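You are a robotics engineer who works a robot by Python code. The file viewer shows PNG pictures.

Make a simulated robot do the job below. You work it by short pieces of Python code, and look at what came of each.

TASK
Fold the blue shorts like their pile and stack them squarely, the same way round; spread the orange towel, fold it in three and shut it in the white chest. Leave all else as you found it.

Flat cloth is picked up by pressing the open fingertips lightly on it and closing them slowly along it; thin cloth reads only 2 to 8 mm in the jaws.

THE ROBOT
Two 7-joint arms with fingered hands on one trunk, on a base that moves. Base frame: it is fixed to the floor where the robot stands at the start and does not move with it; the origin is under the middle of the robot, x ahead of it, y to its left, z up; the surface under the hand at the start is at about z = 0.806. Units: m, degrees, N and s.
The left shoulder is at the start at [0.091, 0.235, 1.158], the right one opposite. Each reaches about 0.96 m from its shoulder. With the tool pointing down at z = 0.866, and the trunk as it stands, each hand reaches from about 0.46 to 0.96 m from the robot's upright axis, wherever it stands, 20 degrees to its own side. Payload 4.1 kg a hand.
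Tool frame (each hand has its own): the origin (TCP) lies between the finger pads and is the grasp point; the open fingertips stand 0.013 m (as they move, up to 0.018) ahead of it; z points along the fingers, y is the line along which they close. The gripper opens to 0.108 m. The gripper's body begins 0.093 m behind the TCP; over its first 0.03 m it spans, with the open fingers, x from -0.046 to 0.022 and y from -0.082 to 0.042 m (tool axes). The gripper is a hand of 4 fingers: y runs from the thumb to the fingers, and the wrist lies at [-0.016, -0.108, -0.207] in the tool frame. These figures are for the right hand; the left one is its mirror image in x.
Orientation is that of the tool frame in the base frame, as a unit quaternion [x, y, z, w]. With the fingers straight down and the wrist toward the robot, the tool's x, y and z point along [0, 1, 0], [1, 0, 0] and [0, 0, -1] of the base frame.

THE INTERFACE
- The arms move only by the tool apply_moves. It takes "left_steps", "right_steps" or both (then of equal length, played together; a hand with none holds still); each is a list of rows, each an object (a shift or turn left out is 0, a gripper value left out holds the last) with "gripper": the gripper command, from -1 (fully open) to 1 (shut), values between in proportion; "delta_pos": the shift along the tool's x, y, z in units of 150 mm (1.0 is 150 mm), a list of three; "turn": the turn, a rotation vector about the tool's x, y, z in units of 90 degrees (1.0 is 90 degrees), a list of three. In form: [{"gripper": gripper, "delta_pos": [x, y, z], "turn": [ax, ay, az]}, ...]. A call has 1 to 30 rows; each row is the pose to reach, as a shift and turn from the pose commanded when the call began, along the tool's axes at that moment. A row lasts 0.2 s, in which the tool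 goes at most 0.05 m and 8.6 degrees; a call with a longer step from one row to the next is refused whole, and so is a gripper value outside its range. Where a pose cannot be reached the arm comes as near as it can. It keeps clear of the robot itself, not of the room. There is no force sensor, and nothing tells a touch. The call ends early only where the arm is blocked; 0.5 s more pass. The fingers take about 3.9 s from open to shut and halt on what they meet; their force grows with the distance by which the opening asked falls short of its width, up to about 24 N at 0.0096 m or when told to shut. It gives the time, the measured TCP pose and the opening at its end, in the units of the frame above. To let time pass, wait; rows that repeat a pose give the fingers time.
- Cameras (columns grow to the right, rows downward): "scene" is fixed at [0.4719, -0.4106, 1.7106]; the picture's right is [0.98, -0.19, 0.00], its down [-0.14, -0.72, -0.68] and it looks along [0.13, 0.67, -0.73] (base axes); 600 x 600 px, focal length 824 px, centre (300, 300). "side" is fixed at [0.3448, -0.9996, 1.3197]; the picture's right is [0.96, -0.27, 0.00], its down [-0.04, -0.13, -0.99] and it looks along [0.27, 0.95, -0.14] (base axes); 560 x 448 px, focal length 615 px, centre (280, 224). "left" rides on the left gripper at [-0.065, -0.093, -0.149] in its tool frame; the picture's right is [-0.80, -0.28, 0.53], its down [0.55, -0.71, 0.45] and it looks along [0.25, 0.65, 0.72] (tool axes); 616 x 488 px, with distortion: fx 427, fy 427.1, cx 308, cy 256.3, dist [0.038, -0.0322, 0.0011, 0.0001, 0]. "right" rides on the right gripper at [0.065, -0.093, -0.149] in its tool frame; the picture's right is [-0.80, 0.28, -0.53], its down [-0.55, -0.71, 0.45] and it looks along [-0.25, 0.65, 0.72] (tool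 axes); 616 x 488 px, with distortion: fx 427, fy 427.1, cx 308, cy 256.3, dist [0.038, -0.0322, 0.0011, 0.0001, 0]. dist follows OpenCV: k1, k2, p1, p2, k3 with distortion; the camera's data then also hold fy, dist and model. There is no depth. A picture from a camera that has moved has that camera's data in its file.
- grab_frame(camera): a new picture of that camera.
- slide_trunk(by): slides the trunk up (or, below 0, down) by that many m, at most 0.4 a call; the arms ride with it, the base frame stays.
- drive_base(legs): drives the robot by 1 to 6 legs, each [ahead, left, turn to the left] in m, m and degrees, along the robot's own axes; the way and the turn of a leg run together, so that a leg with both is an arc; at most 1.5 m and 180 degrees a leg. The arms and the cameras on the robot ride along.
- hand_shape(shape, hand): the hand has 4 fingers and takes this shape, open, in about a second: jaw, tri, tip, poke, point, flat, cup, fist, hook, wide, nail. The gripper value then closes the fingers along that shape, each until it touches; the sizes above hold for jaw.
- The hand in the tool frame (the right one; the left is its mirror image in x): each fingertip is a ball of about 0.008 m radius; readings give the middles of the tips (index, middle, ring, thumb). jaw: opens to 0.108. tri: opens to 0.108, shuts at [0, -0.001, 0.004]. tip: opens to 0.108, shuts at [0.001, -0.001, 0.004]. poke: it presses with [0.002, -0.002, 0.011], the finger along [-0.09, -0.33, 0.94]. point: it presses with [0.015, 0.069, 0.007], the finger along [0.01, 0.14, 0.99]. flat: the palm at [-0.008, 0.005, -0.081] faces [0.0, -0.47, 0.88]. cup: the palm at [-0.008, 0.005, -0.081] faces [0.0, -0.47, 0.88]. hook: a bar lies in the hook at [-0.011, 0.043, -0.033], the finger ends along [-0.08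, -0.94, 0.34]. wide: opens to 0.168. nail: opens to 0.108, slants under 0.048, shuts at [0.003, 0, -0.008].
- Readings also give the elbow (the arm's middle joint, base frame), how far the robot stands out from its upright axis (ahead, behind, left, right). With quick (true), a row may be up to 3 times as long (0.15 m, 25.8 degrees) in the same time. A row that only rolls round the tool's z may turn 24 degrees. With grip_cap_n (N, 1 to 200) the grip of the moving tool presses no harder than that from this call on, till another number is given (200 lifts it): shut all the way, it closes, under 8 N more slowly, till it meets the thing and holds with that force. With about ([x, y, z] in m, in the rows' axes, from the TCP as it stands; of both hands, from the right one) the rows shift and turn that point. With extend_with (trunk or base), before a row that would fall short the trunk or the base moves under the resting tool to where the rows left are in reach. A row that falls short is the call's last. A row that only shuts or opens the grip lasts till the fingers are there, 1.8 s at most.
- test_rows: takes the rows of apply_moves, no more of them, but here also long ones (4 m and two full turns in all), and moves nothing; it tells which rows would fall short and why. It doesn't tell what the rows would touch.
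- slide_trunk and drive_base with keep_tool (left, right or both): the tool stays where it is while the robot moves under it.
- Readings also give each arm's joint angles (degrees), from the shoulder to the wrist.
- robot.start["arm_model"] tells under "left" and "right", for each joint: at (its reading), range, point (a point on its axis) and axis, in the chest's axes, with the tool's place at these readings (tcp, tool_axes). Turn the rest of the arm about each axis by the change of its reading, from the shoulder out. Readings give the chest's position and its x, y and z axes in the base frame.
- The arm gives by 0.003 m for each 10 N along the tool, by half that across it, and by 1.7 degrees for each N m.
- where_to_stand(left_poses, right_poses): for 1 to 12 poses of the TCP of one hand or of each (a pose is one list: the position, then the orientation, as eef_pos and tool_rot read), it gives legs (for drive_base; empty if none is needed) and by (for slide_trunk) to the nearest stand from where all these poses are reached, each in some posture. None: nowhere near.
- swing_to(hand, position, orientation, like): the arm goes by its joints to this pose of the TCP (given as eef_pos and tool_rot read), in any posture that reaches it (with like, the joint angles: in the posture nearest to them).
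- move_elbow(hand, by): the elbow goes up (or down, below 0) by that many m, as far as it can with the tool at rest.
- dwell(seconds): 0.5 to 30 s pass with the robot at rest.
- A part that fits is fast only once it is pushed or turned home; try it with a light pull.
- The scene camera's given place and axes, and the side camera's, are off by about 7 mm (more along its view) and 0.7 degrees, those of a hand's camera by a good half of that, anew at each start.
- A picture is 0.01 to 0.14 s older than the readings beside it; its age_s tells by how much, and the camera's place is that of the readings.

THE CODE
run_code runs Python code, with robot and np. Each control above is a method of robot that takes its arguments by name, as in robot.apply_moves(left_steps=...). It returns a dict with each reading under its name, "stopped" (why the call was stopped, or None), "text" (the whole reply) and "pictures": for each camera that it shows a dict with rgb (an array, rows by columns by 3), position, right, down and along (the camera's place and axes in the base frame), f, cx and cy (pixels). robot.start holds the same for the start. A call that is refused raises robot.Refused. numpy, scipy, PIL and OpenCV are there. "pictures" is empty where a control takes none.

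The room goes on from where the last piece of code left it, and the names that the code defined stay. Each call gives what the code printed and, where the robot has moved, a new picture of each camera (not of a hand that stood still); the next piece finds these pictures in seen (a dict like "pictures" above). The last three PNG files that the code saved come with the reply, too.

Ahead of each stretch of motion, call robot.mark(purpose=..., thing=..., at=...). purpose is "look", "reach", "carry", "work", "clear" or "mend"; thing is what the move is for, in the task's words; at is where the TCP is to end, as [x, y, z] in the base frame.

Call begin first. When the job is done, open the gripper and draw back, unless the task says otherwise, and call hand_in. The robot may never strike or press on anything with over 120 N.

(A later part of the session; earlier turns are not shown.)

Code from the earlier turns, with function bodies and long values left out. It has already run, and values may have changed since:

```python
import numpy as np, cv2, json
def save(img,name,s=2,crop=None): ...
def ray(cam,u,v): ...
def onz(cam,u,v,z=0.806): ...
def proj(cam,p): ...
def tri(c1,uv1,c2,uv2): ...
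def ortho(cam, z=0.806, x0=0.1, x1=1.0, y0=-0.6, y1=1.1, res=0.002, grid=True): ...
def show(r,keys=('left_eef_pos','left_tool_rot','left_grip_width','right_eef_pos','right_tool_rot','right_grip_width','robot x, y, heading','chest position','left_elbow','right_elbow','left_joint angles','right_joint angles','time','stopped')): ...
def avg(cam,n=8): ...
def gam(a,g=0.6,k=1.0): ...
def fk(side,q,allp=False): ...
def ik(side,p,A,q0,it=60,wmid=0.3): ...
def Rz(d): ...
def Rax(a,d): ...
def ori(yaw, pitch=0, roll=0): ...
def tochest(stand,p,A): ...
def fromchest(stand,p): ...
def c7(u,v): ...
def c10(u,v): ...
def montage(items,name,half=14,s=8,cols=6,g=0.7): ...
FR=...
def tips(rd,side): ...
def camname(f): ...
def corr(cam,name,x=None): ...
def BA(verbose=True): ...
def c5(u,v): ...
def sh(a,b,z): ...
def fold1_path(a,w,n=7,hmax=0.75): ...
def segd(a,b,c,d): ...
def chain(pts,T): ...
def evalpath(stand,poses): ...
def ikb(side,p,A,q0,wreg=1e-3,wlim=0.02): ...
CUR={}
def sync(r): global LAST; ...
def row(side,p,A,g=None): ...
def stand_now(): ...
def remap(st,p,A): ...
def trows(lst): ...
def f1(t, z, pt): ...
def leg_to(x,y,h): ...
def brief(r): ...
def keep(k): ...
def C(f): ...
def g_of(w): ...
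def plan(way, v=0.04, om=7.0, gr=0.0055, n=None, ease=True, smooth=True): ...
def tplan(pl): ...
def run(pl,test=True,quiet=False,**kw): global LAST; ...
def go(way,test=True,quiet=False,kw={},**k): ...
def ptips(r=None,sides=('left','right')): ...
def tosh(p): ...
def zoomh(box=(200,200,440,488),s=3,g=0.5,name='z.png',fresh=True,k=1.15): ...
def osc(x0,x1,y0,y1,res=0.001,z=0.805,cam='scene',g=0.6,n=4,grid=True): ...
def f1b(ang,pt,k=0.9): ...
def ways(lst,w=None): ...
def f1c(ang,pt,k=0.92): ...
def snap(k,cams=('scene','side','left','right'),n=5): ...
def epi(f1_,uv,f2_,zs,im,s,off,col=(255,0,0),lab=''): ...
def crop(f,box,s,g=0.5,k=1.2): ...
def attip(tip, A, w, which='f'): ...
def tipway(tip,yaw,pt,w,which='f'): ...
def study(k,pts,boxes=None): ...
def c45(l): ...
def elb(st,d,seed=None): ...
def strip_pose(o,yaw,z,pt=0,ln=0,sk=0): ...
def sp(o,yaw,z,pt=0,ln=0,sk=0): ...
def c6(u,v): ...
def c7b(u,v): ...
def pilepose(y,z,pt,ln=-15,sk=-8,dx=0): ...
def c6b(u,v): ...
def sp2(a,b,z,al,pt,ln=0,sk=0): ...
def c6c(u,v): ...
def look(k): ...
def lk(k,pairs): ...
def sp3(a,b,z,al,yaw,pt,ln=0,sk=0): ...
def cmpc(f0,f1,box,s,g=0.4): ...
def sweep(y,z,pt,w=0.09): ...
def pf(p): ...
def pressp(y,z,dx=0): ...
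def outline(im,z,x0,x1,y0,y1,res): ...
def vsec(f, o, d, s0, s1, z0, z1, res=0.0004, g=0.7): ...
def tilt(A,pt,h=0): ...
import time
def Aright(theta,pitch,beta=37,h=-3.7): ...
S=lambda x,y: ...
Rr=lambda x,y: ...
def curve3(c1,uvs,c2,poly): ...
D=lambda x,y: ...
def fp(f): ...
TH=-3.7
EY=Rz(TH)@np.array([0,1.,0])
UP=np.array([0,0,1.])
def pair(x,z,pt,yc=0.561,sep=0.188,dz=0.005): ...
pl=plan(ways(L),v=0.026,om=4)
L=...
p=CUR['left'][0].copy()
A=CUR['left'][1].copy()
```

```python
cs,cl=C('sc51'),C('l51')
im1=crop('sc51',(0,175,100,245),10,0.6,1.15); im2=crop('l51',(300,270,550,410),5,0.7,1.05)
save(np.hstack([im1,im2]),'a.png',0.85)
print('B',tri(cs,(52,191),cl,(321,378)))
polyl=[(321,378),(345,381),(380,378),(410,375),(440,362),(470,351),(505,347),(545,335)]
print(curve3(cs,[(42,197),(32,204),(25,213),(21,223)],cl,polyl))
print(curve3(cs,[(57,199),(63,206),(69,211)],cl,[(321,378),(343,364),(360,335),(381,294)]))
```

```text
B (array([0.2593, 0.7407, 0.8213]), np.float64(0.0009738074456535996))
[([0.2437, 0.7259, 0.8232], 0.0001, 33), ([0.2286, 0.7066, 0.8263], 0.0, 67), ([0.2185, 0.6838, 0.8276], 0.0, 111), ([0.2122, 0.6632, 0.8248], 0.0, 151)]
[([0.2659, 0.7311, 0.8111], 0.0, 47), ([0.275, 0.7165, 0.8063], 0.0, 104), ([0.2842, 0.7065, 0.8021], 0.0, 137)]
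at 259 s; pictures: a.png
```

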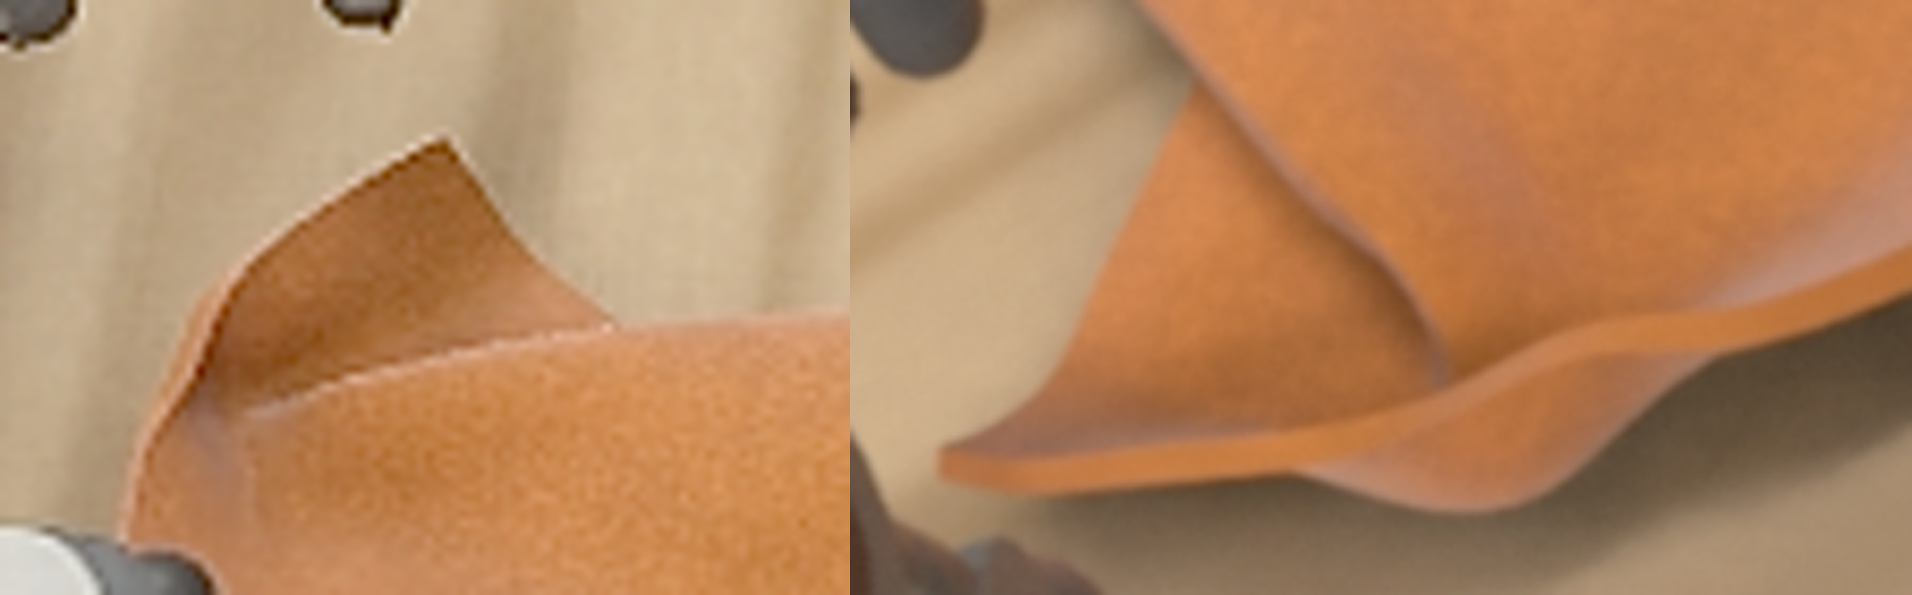

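```python
AB_=ori(-42,28,-3); n_=np.array([np.cos(np.radians(-42)),np.sin(np.radians(-42)),0])
pF=np.array([0.256,0.712,0.8185]); tF=pF+AB_@np.array([0,-0.0078,0.003]); print('thumb end',tF)
robot.mark(purpose='mend',thing='orange towel',at=[0.256,0.712,0.819])
w=0.042
go({'left':[(attip(tF-0.036*n_+[0,0,0.02],AB_,w,'t'),AB_,w),(attip(tF-0.026*n_+[0,0,0.0005],AB_,w,'t'),AB_,w),(attip(tF-0.012*n_,AB_,0.036,'t'),AB_,0.036)]},v=0.015,om=6,quiet=True)
snap(52,('left','scene'),n=1)
go({'left':[(pF,AB_,0.0),(None,None,0.0)]},gr=0.005,ease=False,kw=dict(grip_cap_n=16))
snap(53,('left','scene'),n=1); ptips(sides=('left',))
save(np.vstack([np.hstack([crop('l%d'%k,(200,220,560,470),2,0.7,1.05),crop('sc%d'%k,(0,150,120,250),5,0.6,1.15)]) for k in (52,53)]),'a.png',1.2)
```

```text
thumb end [0.2517 0.7154 0.8122]
rows 8
left [0.2565, 0.7119, 0.8192] w 0.0081 cmd-meas [-0.0005  0.0001 -0.0007] q [3.2, 51.3, -49.0, 120.6, -8.4, -22.2, 50.2] elb [-0.096, 1.109, 0.986]
right [0.2373, 0.4881, 0.8384] w 0.0013 cmd-meas [-0.0004 -0.0014 -0.0004] q [20.9, 34.0, -70.4, 124.9, -23.5, -83.4, 84.6] elb [-0.058, 0.161, 0.937]
base [-0.247, 0.5957, -4.2] chest z 1.2424 t 263.9 stopped None
["left joints allow a turn about the tool's z of: [290.0, -100.0]"]
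left tool [[-0.0086, 0.0092, 0.003], [0.0084, 0.0097, 0.0032], [0.0284, 0.0063, -0.0004], [-0.0019, -0.0069, 0.0003]] z [0.8213 0.8205 0.8211 0.8158]
at 264 s; pictures: scene, left, side, a.png
```

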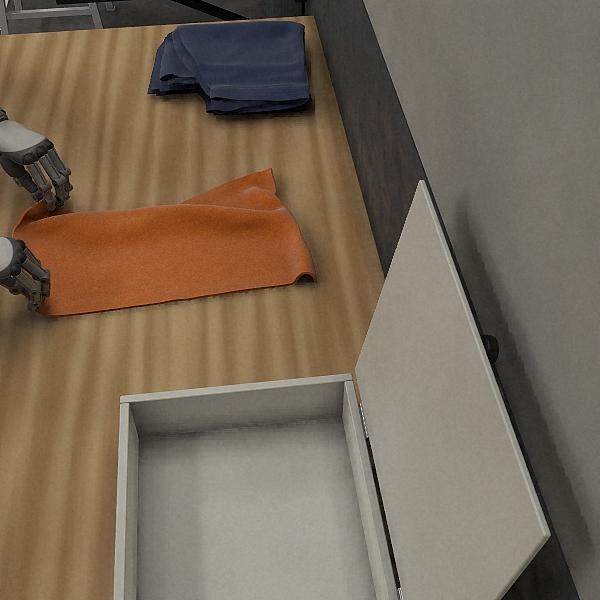

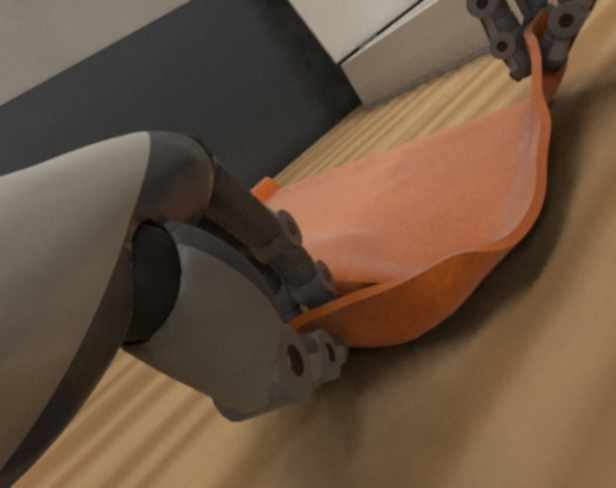

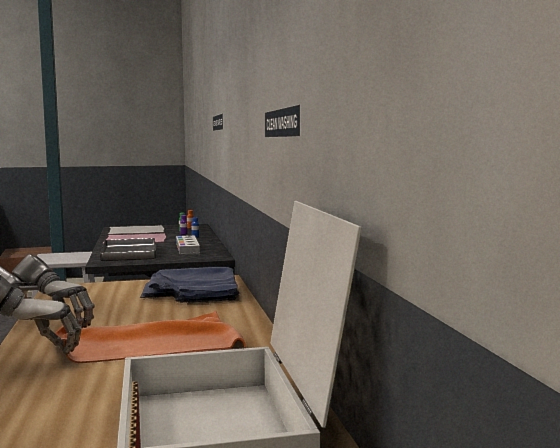

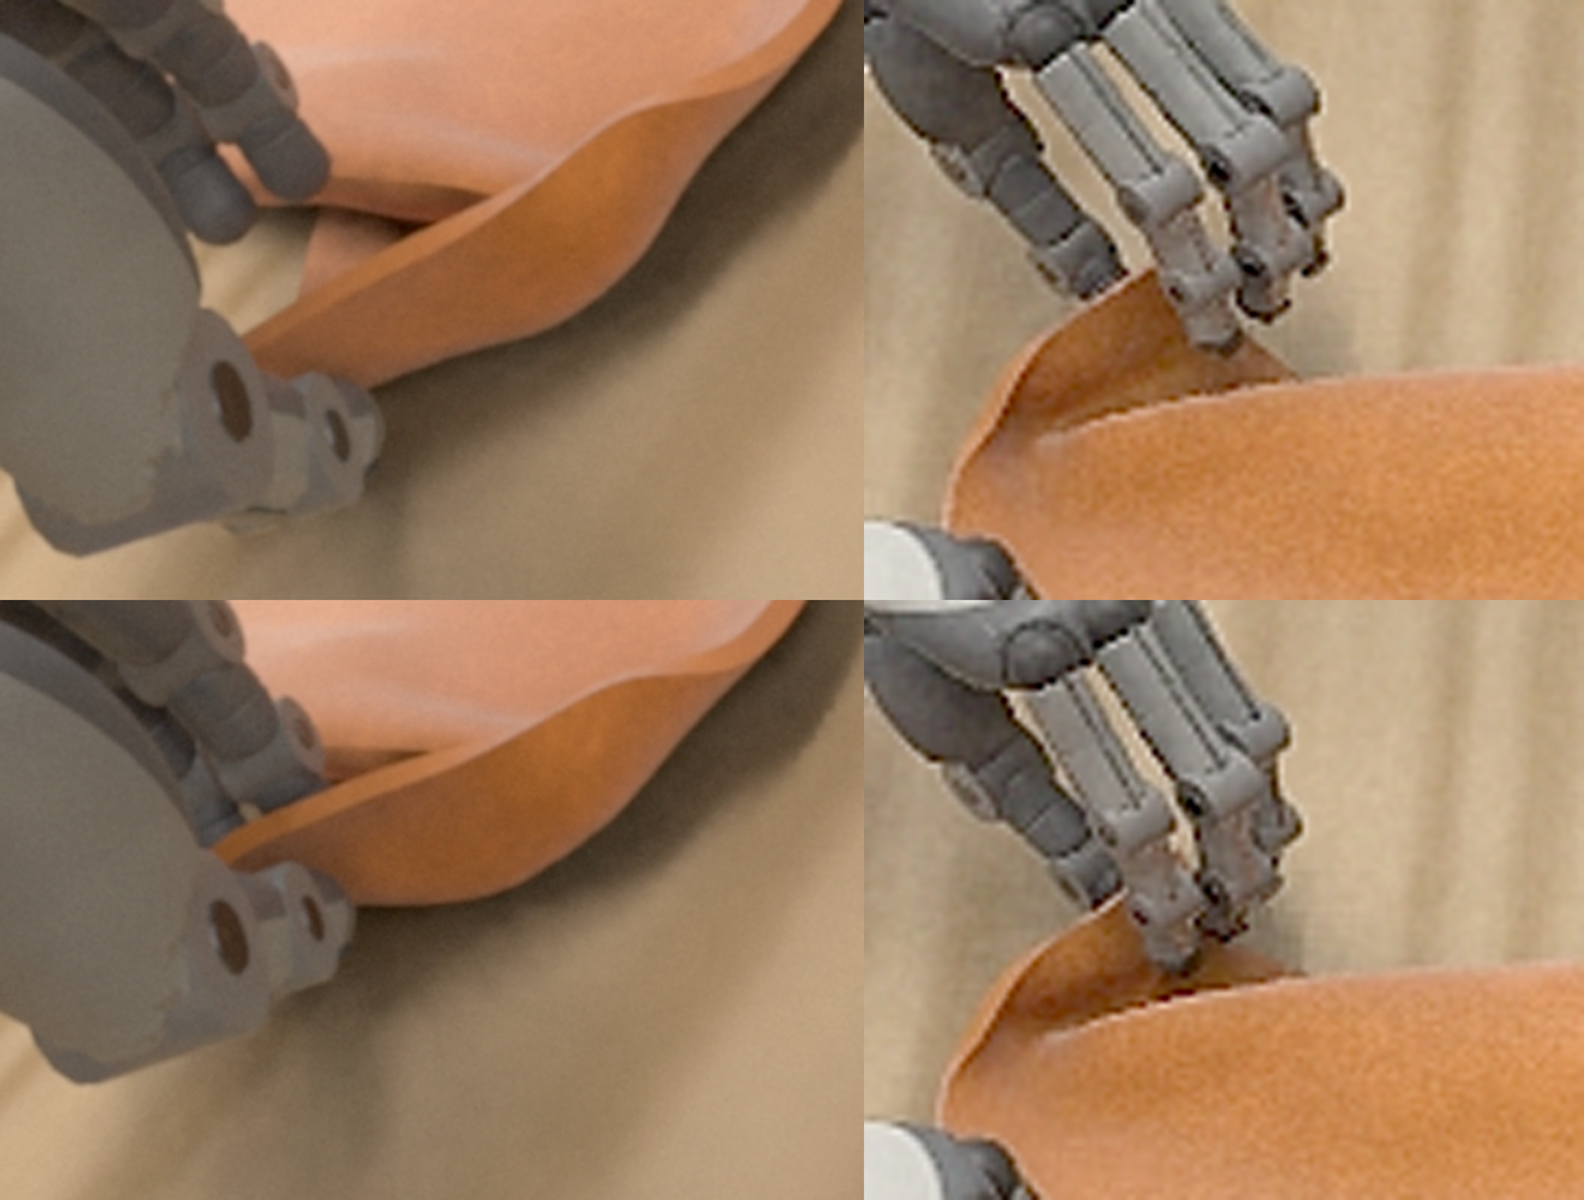

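```python
def pair2(x,z,pt,sep=0.25,yc=0.595,rl=6):
    c=np.array([x,yc-(x-0.544)*np.tan(np.radians(3.7)),z])
    return {'left':(c+EY*sep/2,ori(-4,pt,-rl)),'right':(c-EY*sep/2,ori(-4,pt,rl))}
d0=pair2(0.28,0.885,18,0.243); d0['left']=(d0['left'][0]-[0,0,0.01],ori(-22,22,-5))
L=[d0,pair2(0.38,0.99,18),pair2(0.55,1.16,25),pair2(0.68,1.275,32),pair2(0.725,1.305,34)]
robot.mark(purpose='work',thing='orange towel',at=[0.725,0.583,1.305])
r=go(ways(L),v=0.03,om=6)
time.sleep(2.5)
snap(54,n=1)
save(np.hstack([gam(FR[f]['rgb'],0.7,1.05) for f in ('l54','r54')]),'a.png',1.4)
save(np.hstack([crop('sd54',(160,60,320,380),3,0.7,1.1),crop('sc54',(200,0,440,320),3,0.7,1.1)]),'b.png',1)
```

```text
rows 26
left [0.7329, 0.7082, 1.306] w 0.0066 cmd-meas [ 0.0002 -0.0002 -0.001 ] q [82.1, 29.9, -37.0, 54.5, 26.9, -53.4, 42.6] elb [0.245, 0.863, 1.255]
right [0.7172, 0.4591, 1.3059] w 0.0013 cmd-meas [-0.0003 -0.0005 -0.0009] q [89.3, 19.8, -45.5, 44.9, 24.5, -51.5, 51.7] elb [0.211, 0.337, 1.279]
base [-0.2469, 0.5957, -4.2] chest z 1.2427 t 270.6 stopped None
["left joints allow a turn about the tool's z of: [40.0, -50.0]", "right joints allow a turn about the tool's z of: [30.0, -30.0]"]
at 273 s; pictures: scene, right, left, side, a.png, b.png
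```

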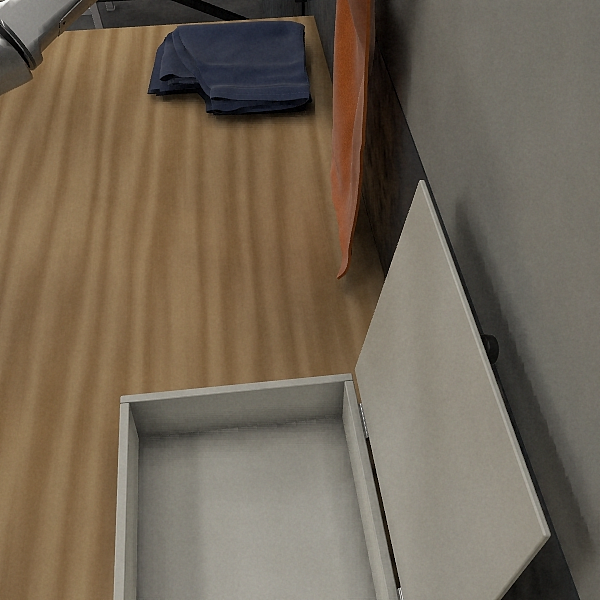

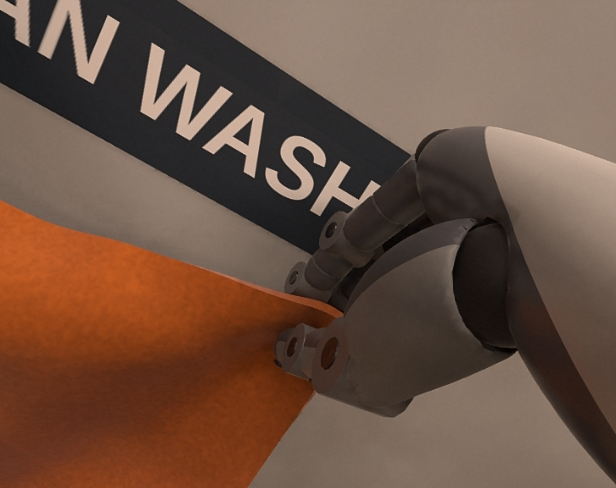

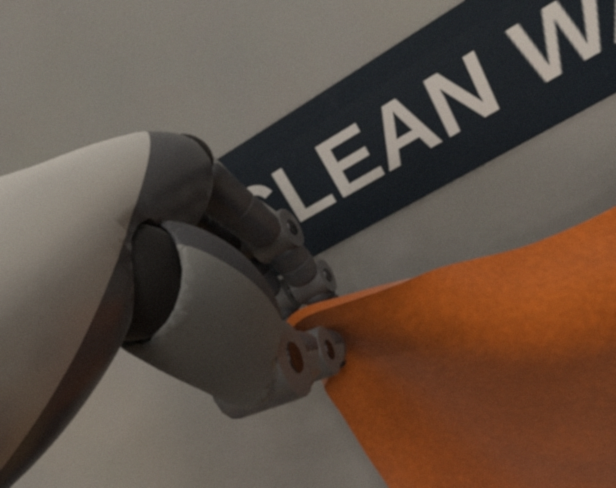

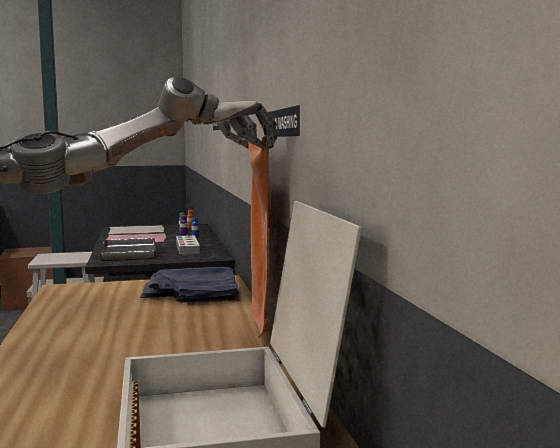

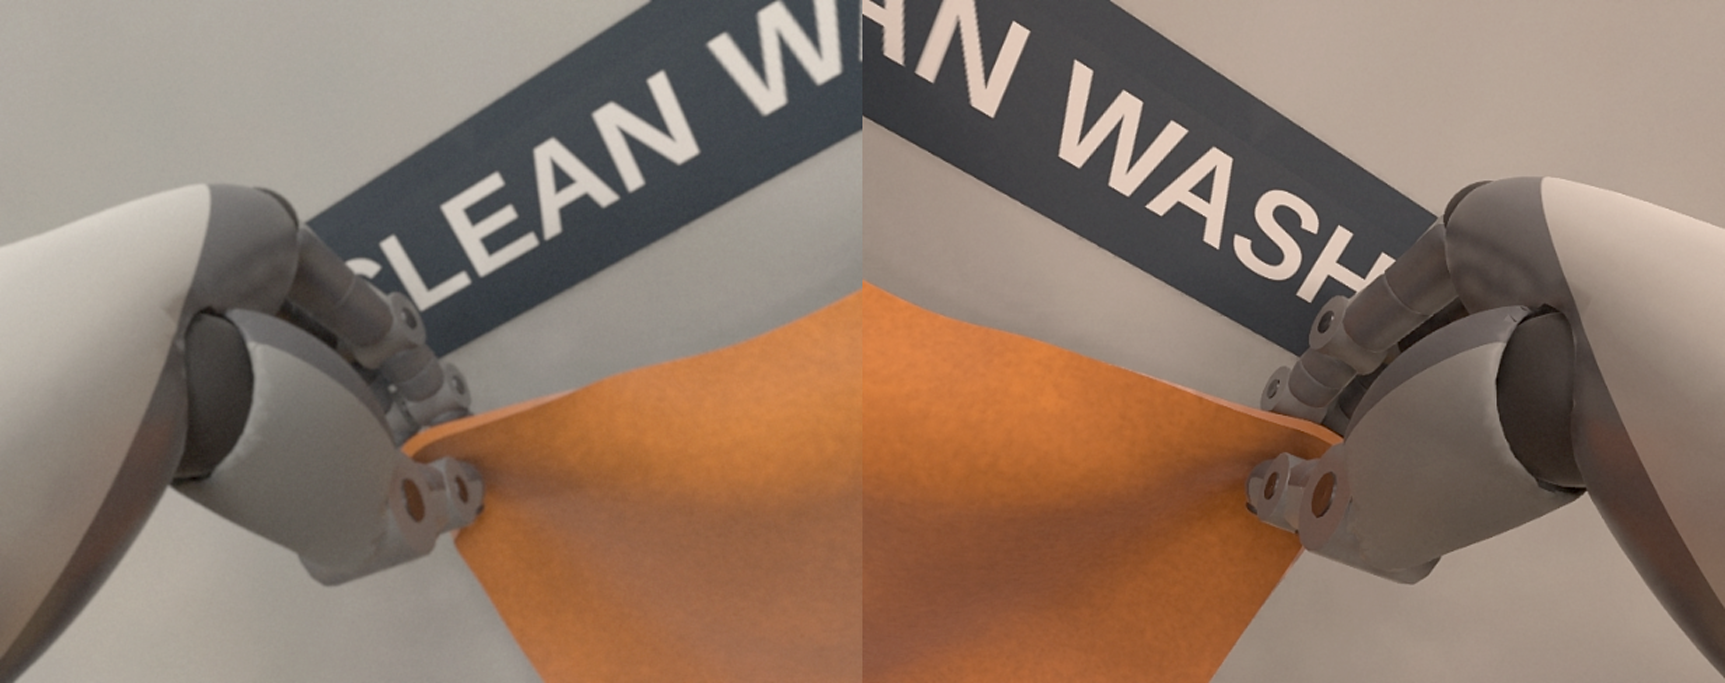

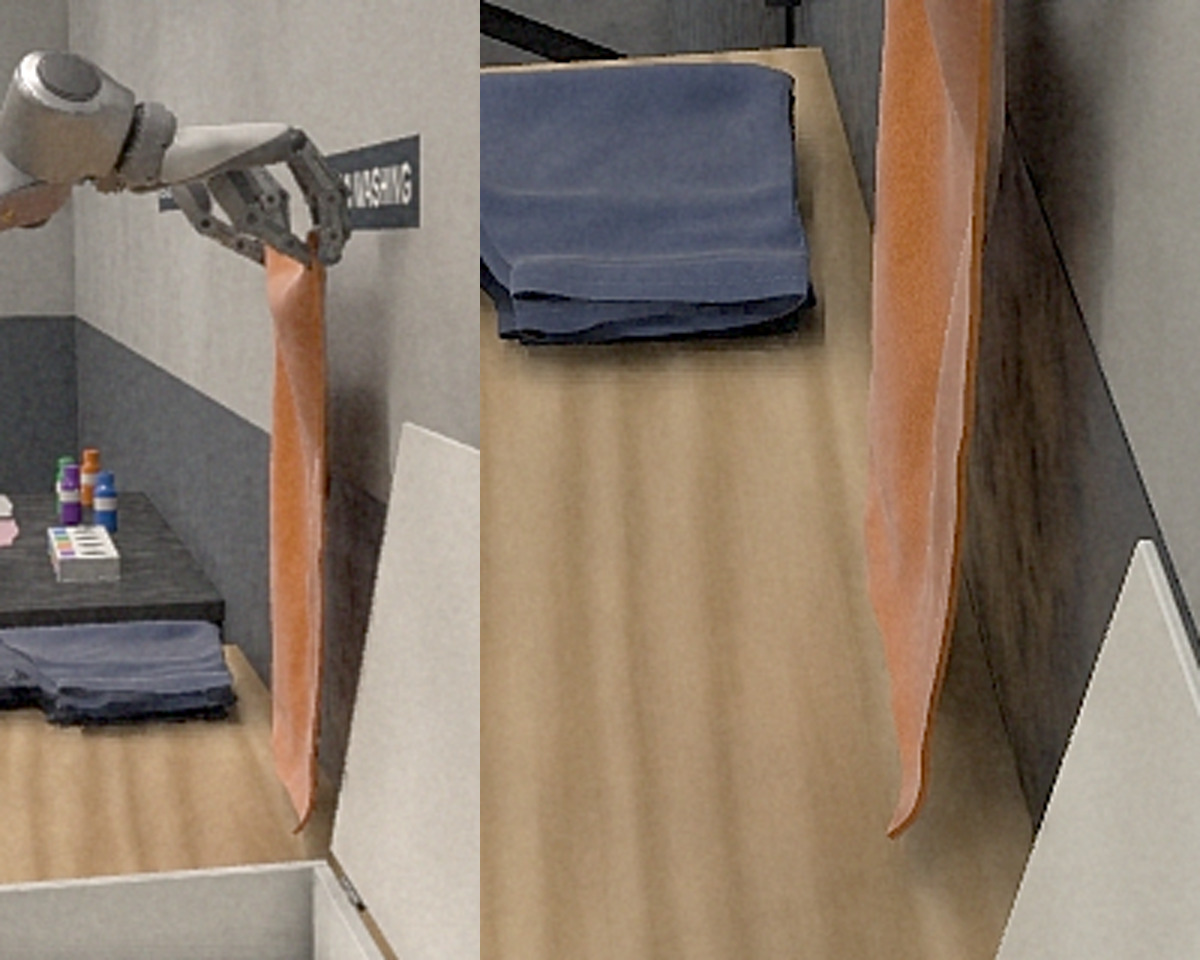

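```python
snap(55,('scene','side'),n=1)
print(tri(C('sd54'),(258.3,337.3),C('sc54'),(336.5,278.3)))
save(np.hstack([vsec(f,(0,0.44),0,0.62,0.80,0.79,0.98,0.0003) for f in ('sd55','sc55')]),'a.png',1.3)
```

```text
(array([0.6888, 0.4367, 0.8319]), np.float64(0.002088994449316066))
at 277 s; pictures: a.png
```

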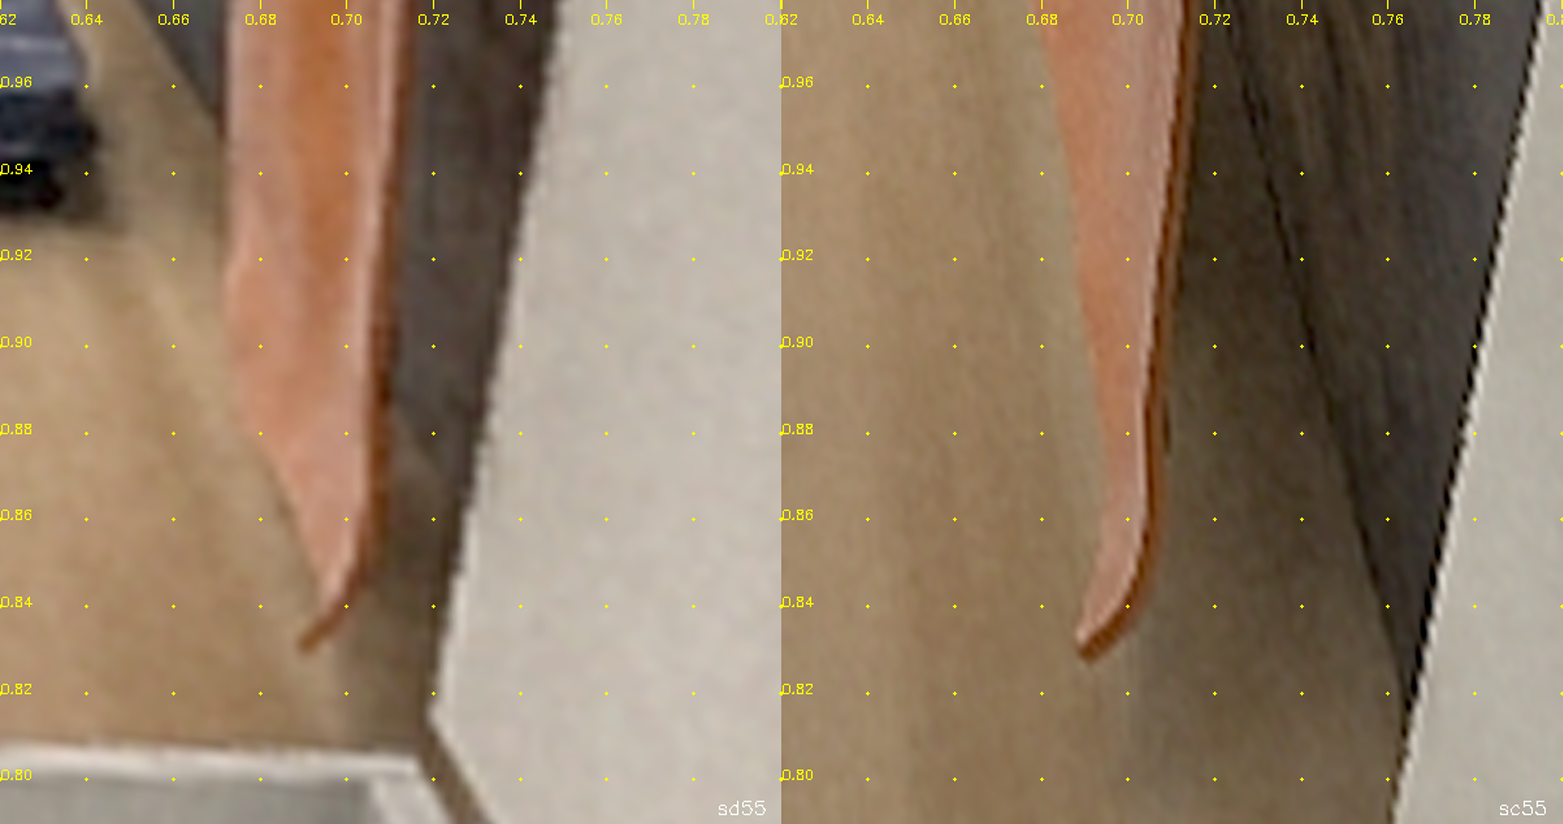

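```python
seed={'left':LAST['left_joint angles'],'right':LAST['right_joint angles']}
st=stand_now(); print(st)
for x,z,pt in ((0.21,1.285,0),(0.21,1.285,10),(0.21,1.285,20),(0.25,1.285,15),(0.25,1.285,25)):
    print(x,z,pt,elb(st,pair2(x,z,pt,0.255),seed))
for st2 in (st,(st[0],st[1],st[2],0.0),(st[0],st[1],st[2],-0.08),(-0.16,st[1],st[2],0.1),(-0.12,st[1],st[2],0.1)):
  for x,z,pt in ((0.68,0.835,10),(0.68,0.835,-10)):
    print(np.round(st2,2),x,z,pt,elb(st2,pair2(x,z,pt,0.255),seed))
```

```text
(-0.2469, 0.5957, -4.2, 0.0996999999999999)
0.21 1.285 0 [('l', 0.01, 1, [76, 64, -19, 143, 96, -114, 92], [0.15, 1.07, 1.31]), ('r', 0.0, 1, [108, 65, -60, 143, 93, -91, 106], [0.07, 0.12, 1.45])]
0.21 1.285 10 [('l', 0.04, 1, [77, 64, -20, 143, 89, -114, 90], [0.16, 1.07, 1.31]), ('r', 0.024, 1, [93, 51, -41, 143, 84, -114, 107], [0.15, 0.16, 1.36])]
0.21 1.285 20 [('l', 0.069, 1, [77, 63, -22, 143, 82, -114, 87], [0.16, 1.06, 1.31]), ('r', 0.05, 1, [98, 51, -47, 143, 77, -114, 108], [0.14, 0.17, 1.38])]
0.25 1.285 15 [('l', 0.03, 1, [73, 60, -22, 143, 75, -114, 85], [0.17, 1.06, 1.28]), ('r', 0.014, 1, [89, 50, -43, 143, 70, -114, 102], [0.15, 0.16, 1.34])]
0.25 1.285 25 [('l', 0.058, 1, [71, 58, -23, 143, 65, -114, 81], [0.17, 1.05, 1.26]), ('r', 0.038, 1, [92, 50, -50, 143, 61, -114, 103], [0.15, 0.16, 1.35])]
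[-0.25  0.6  -4.2   0.1 ] 0.68 0.835 10 [('l', 0.0, 19, [67, 14, -65, 21, 53, -26, 35], [0.22, 0.79, 1.11]), ('r', 0.01, 18, [77, 6, -126, 21, 87, -17, 66], [0.19, 0.4, 1.13])]
[-0.25  0.6  -4.2   0.1 ] 0.68 0.835 -10 [('l', 0.044, 19, [75, 16, -87, 21, 90, -38, 25], [0.23, 0.79, 1.15]), ('r', 0.054, 19, [77, 8, -96, 21, 89, -36, 38], [0.2, 0.39, 1.15])]
[-0.25  0.6  -4.2   0.  ] 0.68 0.835 10 [('l', 0.0, 43, [63, 22, -42, 45, 34, -47, 37], [0.22, 0.85, 1.01]), ('r', 0.0, 32, [70, 11, -50, 34, 32, -44, 46], [0.19, 0.36, 1.03])]
[-0.25  0.6  -4.2   0.  ] 0.68 0.835 -10 [('l', 0.028, 19, [81, 19, -81, 21, 90, -49, 22], [0.25, 0.79, 1.1]), ('r', 0.037, 19, [84, 10, -88, 21, 90, -47, 33], [0.21, 0.39, 1.1])]
[-0.25  0.6  -4.2  -0.08] 0.68 0.835 10 [('l', 0.0, 48, [67, 25, -40, 52, 36, -56, 37], [0.23, 0.87, 0.96]), ('r', 0.0, 38, [73, 15, -48, 44, 34, -54, 46], [0.2, 0.33, 0.98])]
[-0.25  0.6  -4.2  -0.08] 0.68 0.835 -10 [('l', 0.022, 19, [87, 20, -78, 21, 90, -56, 21], [0.25, 0.79, 1.06]), ('r', 0.031, 19, [90, 12, -83, 21, 90, -54, 31], [0.21, 0.39, 1.06])]
[-0.16  0.6  -4.2   0.1 ] 0.68 0.835 10 [('l', 0.0, 48, [45, 25, -44, 67, 19, -49, 50], [0.24, 0.91, 1.02]), ('r', 0.0, 41, [52, 18, -53, 61, 16, -50, 61], [0.22, 0.28, 1.03])]
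[-0.16  0.6  -4.2   0.1 ] 0.68 0.835 -10 [('l', 0.0, 43, [58, 20, -41, 47, 43, -61, 31], [0.29, 0.85, 1.08]), ('r', 0.0, 33, [64, 11, -47, 38, 43, -58, 37], [0.27, 0.35, 1.09])]
[-0.12  0.6  -4.2   0.1 ] 0.68 0.835 10 [('l', 0.0, 51, [40, 28, -44, 78, 16, -54, 54], [0.26, 0.94, 1.0]), ('r', 0.0, 44, [47, 22, -53, 73, 12, -56, 65], [0.24, 0.25, 1.01])]
[-0.12  0.6  -4.2   0.1 ] 0.68 0.835 -10 [('l', 0.0, 48, [52, 26, -44, 65, 41, -66, 40], [0.31, 0.9, 1.05]), ('r', 0.0, 41, [57, 18, -51, 60, 40, -65, 48], [0.29, 0.29, 1.06])]
at 277 s; pictures: none, as the robot has not moved
```

```python
SEP=0.256
robot.mark(purpose='work',thing='orange towel',at=[0.2,0.49,1.303])
r=go(ways([pair2(0.37,1.303,20,SEP)]),v=0.028,om=4,quiet=True)
R=robot.drive_base(legs=[[-0.17,0,0]]); sync(R); brief(R)
for s in ('left','right'): print(CUR[s][0])
snap(56,('side',),n=1)
L=[pair2(0.222,1.272,19,SEP),pair2(0.30,1.225,18,SEP),pair2(0.385,1.14,17,SEP),pair2(0.47,1.05,16,SEP)]
robot.mark(purpose='work',thing='orange towel',at=[0.46,0.472,1.05])
r=go(ways(L),v=0.025,om=4)
snap(57,n=2)
save(np.hstack([crop('sd56',(0,60,200,420),2.5,0.7,1.1),crop('sd57',(0,60,200,420),2.5,0.7,1.1),crop('sc57',(0,30,260,390),2.5,0.7,1.1)]),'b.png',1)
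```

```text
left [0.2119, 0.7491, 1.3036] w 0.0013 cmd-meas [0. 0. 0.] q [69.9, 57.1, -30.2, 132.6, 51.6, -103.9, 73.7] elb [0.007, 1.061, 1.252]
right [0.1968, 0.4939, 1.3029] w 0.0013 cmd-meas [0. 0. 0.] q [80.2, 43.9, -41.9, 128.2, 46.1, -109.1, 82.3] elb [0.0, 0.187, 1.272]
base [-0.4118, 0.6053, -4.0] chest z 1.2438 t 283.0 stopped None
[0.2119 0.7491 1.3036]
[0.1968 0.4939 1.3029]
rows 17
left [0.478, 0.7281, 1.0503] w 0.0013 cmd-meas [ 0.0003 -0.0006 -0.0003] q [62.5, 37.4, -49.4, 77.3, 31.7, -58.7, 55.7] elb [0.039, 0.963, 1.143]
right [0.4612, 0.4721, 1.0508] w 0.0013 cmd-meas [ 0.0005 -0.     -0.0008] q [69.7, 29.2, -58.8, 72.5, 29.0, -60.3, 66.0] elb [0.016, 0.256, 1.162]
base [-0.4116, 0.6053, -4.0] chest z 1.2435 t 287.0 stopped None
["left joints allow a turn about the tool's z of: [70.0, -80.0]", "right joints allow a turn about the tool's z of: [70.0, -70.0]"]
at 287 s; pictures: scene, right, left, side, b.png
```

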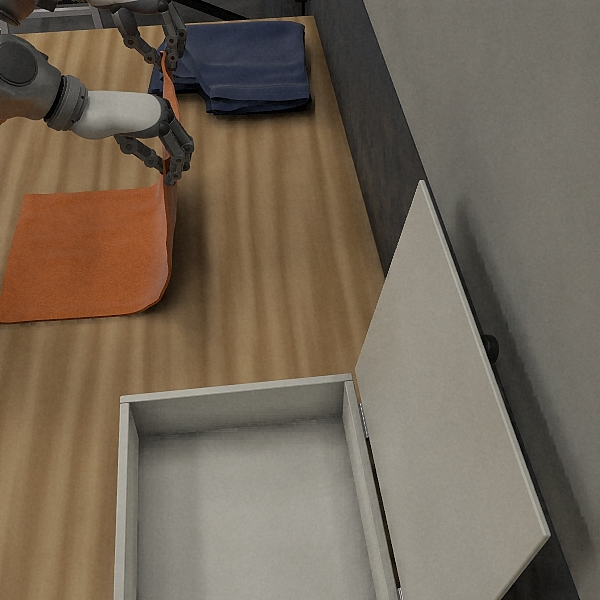

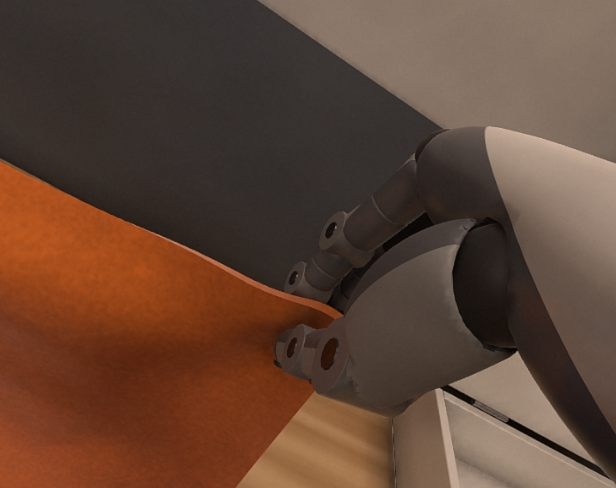

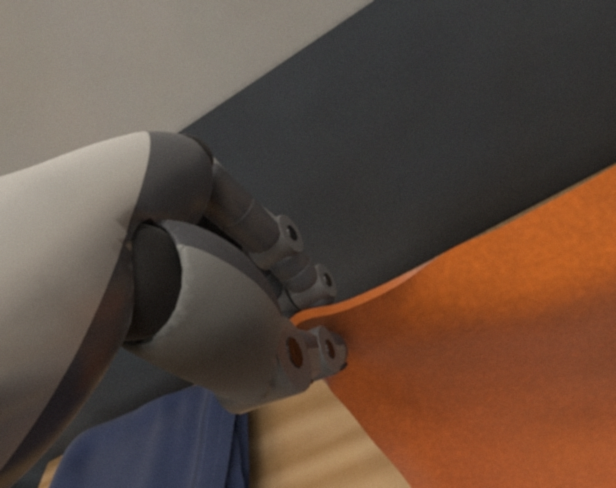

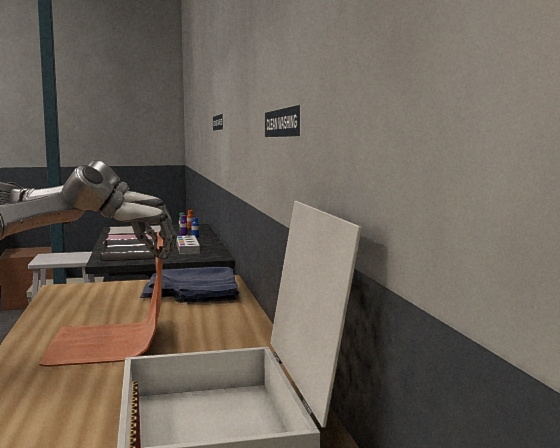

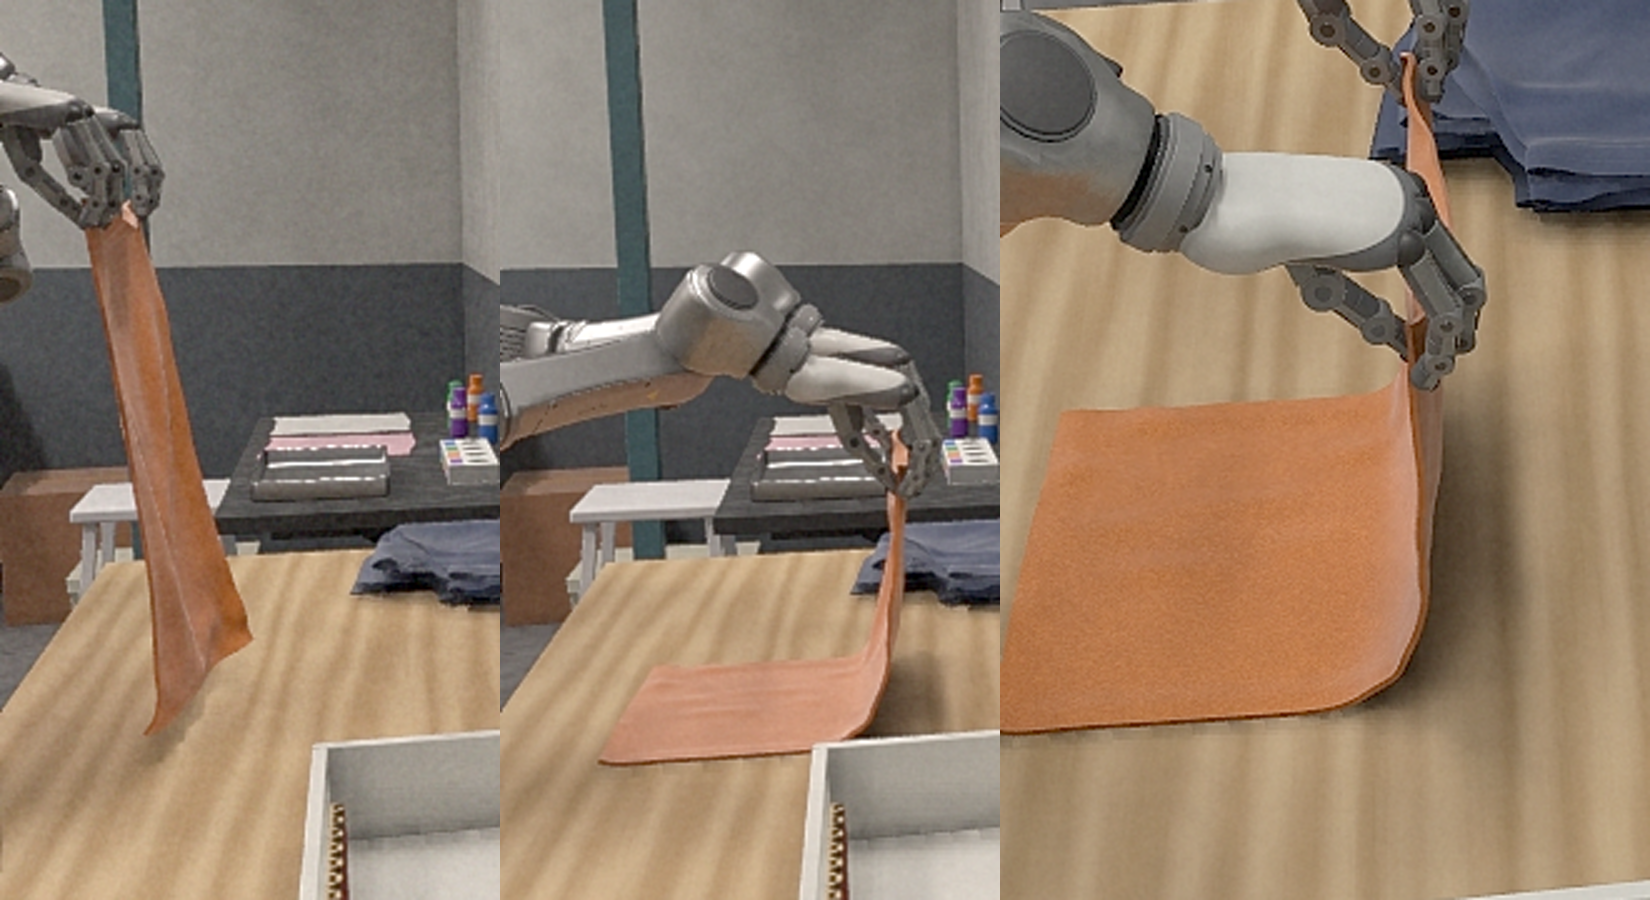

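```python
print(onz(C('sc57'),24,194,0.805).round(4),onz(C('sd57'),40,365,0.805).round(4),onz(C('sc57'),100,317,0.805).round(4),onz(C('sc57'),100,190,0.805).round(4))
robot.mark(purpose='work',thing='orange towel',at=[0.655,0.46,0.832])
R=robot.drive_base(legs=[[0.225,0,0]],keep_tool='both'); sync(R); brief(R)
L=[pair2(0.555,0.955,10,SEP),pair2(0.63,0.865,2,SEP),pair2(0.658,0.832,-3,SEP)]
r=go(ways(L),v=0.022,om=4)
snap(58,n=3)
save(gam(ortho(C('sc58'),0.805,0.12,0.80,0.35,0.85,0.0007),0.65,1.1),'b.png',1)
save(np.hstack([vsec('sd58',(0,0.45),0,0.50,0.76,0.79,0.98,0.0003)]),'a.png',1)
```

```text
[0.2082 0.7631 0.805 ] [0.181  0.4695 0.805 ] [0.3312 0.4495 0.805 ] [0.3375 0.7494 0.805 ]
left [0.4769, 0.7324, 1.0509] w 0.0013 cmd-meas [0. 0. 0.] q [44.1, 51.8, -45.5, 127.3, 22.3, -82.5, 73.1] elb [0.173, 1.062, 1.098]
right [0.4621, 0.4764, 1.0509] w 0.0013 cmd-meas [0. 0. 0.] q [56.1, 41.2, -58.3, 122.9, 19.3, -89.8, 82.9] elb [0.18, 0.151, 1.113]
base [-0.1918, 0.5962, -4.2] chest z 1.2434 t 293.1 stopped None
rows 15
left [0.6676, 0.7152, 0.8318] w 0.0012 cmd-meas [-0.0013  0.0002  0.0002] q [57.8, 26.9, -55.9, 55.7, 44.1, -51.3, 44.0] elb [0.254, 0.894, 1.085]
right [0.6509, 0.4595, 0.832] w 0.0013 cmd-meas [-0.0012  0.0004  0.    ] q [63.6, 18.8, -65.0, 50.3, 43.8, -50.5, 54.2] elb [0.233, 0.299, 1.098]
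base [-0.1918, 0.5962, -4.2] chest z 1.2435 t 297.4 stopped None
["left joints allow a turn about the tool's z of: [30.0, -50.0]", "right joints allow a turn about the tool's z of: [30.0, -30.0]"]
at 298 s; pictures: scene, right, left, side, b.png, a.png
```

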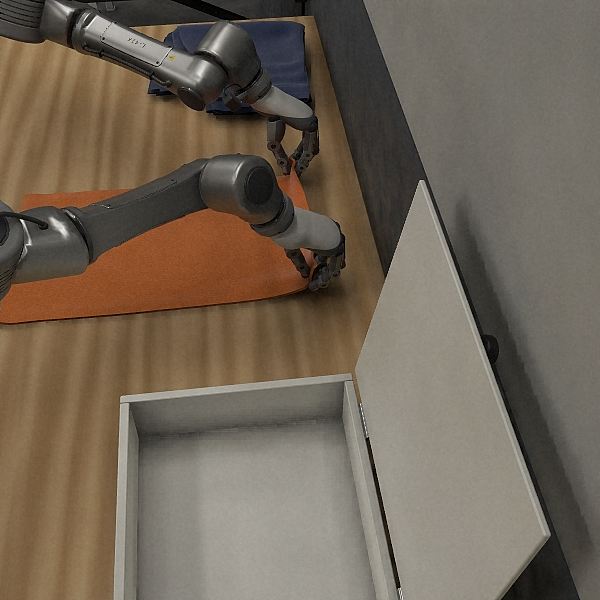

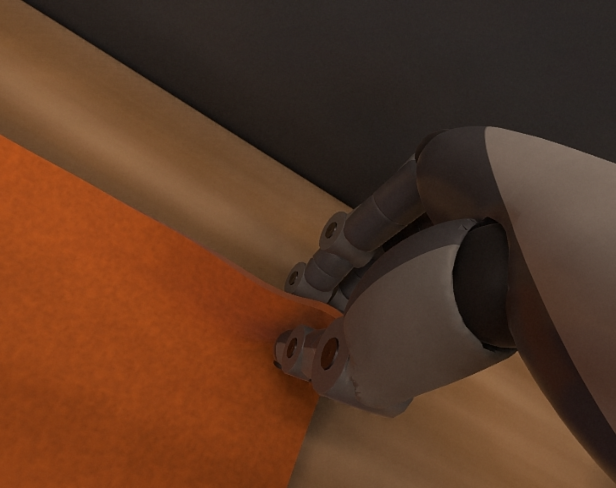

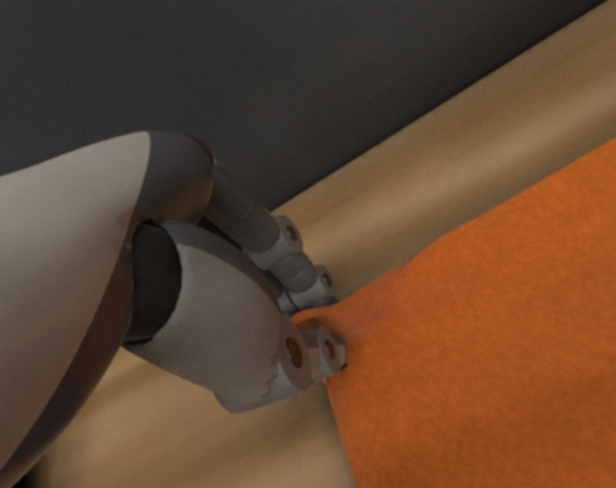

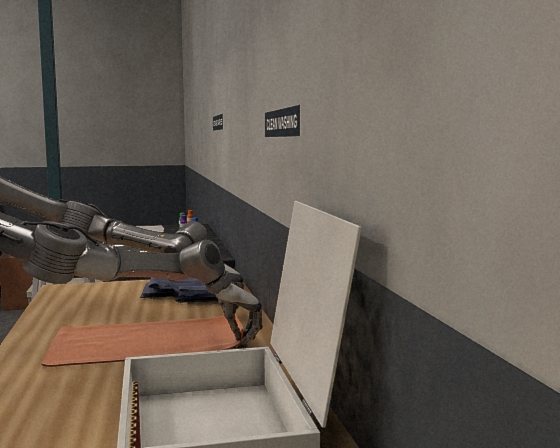

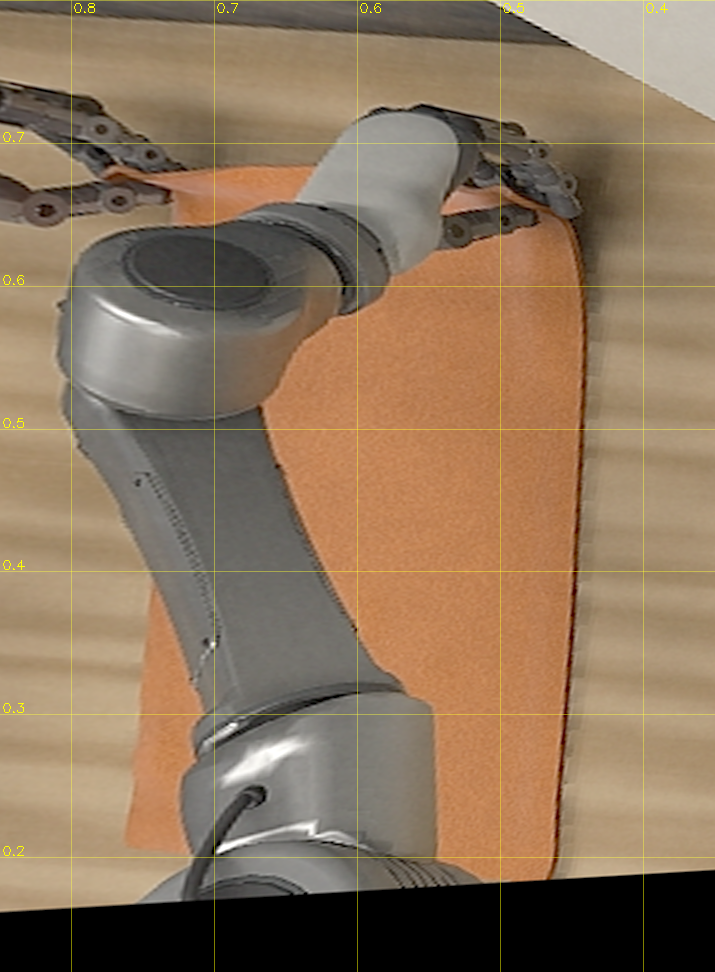

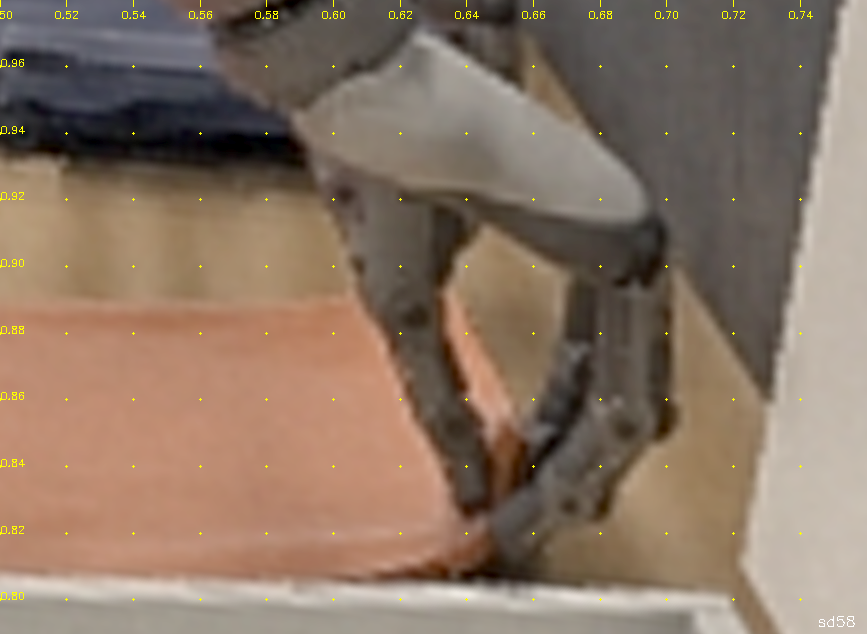

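```python
robot.mark(purpose='clear',thing='orange towel',at=[0.66,0.46,0.842])
r=go(ways([pair2(0.668,0.843,-3,SEP)],0.07),gr=0.006,ease=False)
time.sleep(1.5)
snap(59,n=3)
save(np.hstack([gam(FR[f]['rgb'],0.6,1.15) for f in ('l59','r59')]),'a.png',1.4)
save(np.hstack([vsec('sd59',(0,0.45),0,0.54,0.76,0.79,0.95,0.0003),vsec('sc59',(0,0.44),0,0.54,0.76,0.79,0.95,0.0003)]),'b.png',1.2)
```

```text
rows 12
left [0.6765, 0.7151, 0.8428] w 0.0721 cmd-meas [-0.0002 -0.0004  0.0002] q [59.4, 26.4, -55.6, 53.6, 45.5, -51.5, 42.4] elb [0.259, 0.887, 1.093]
right [0.6605, 0.4589, 0.8424] w 0.0714 cmd-meas [-0.0008  0.0003  0.0006] q [65.3, 17.8, -64.5, 47.2, 45.8, -50.3, 51.9] elb [0.238, 0.308, 1.107]
base [-0.1918, 0.5962, -4.2] chest z 1.2435 t 301.4 stopped None
["left joints allow a turn about the tool's z of: [30.0, -50.0]", "right joints allow a turn about the tool's z of: [30.0, -30.0]"]
at 301 s; pictures: scene, right, left, side, a.png, b.png
```

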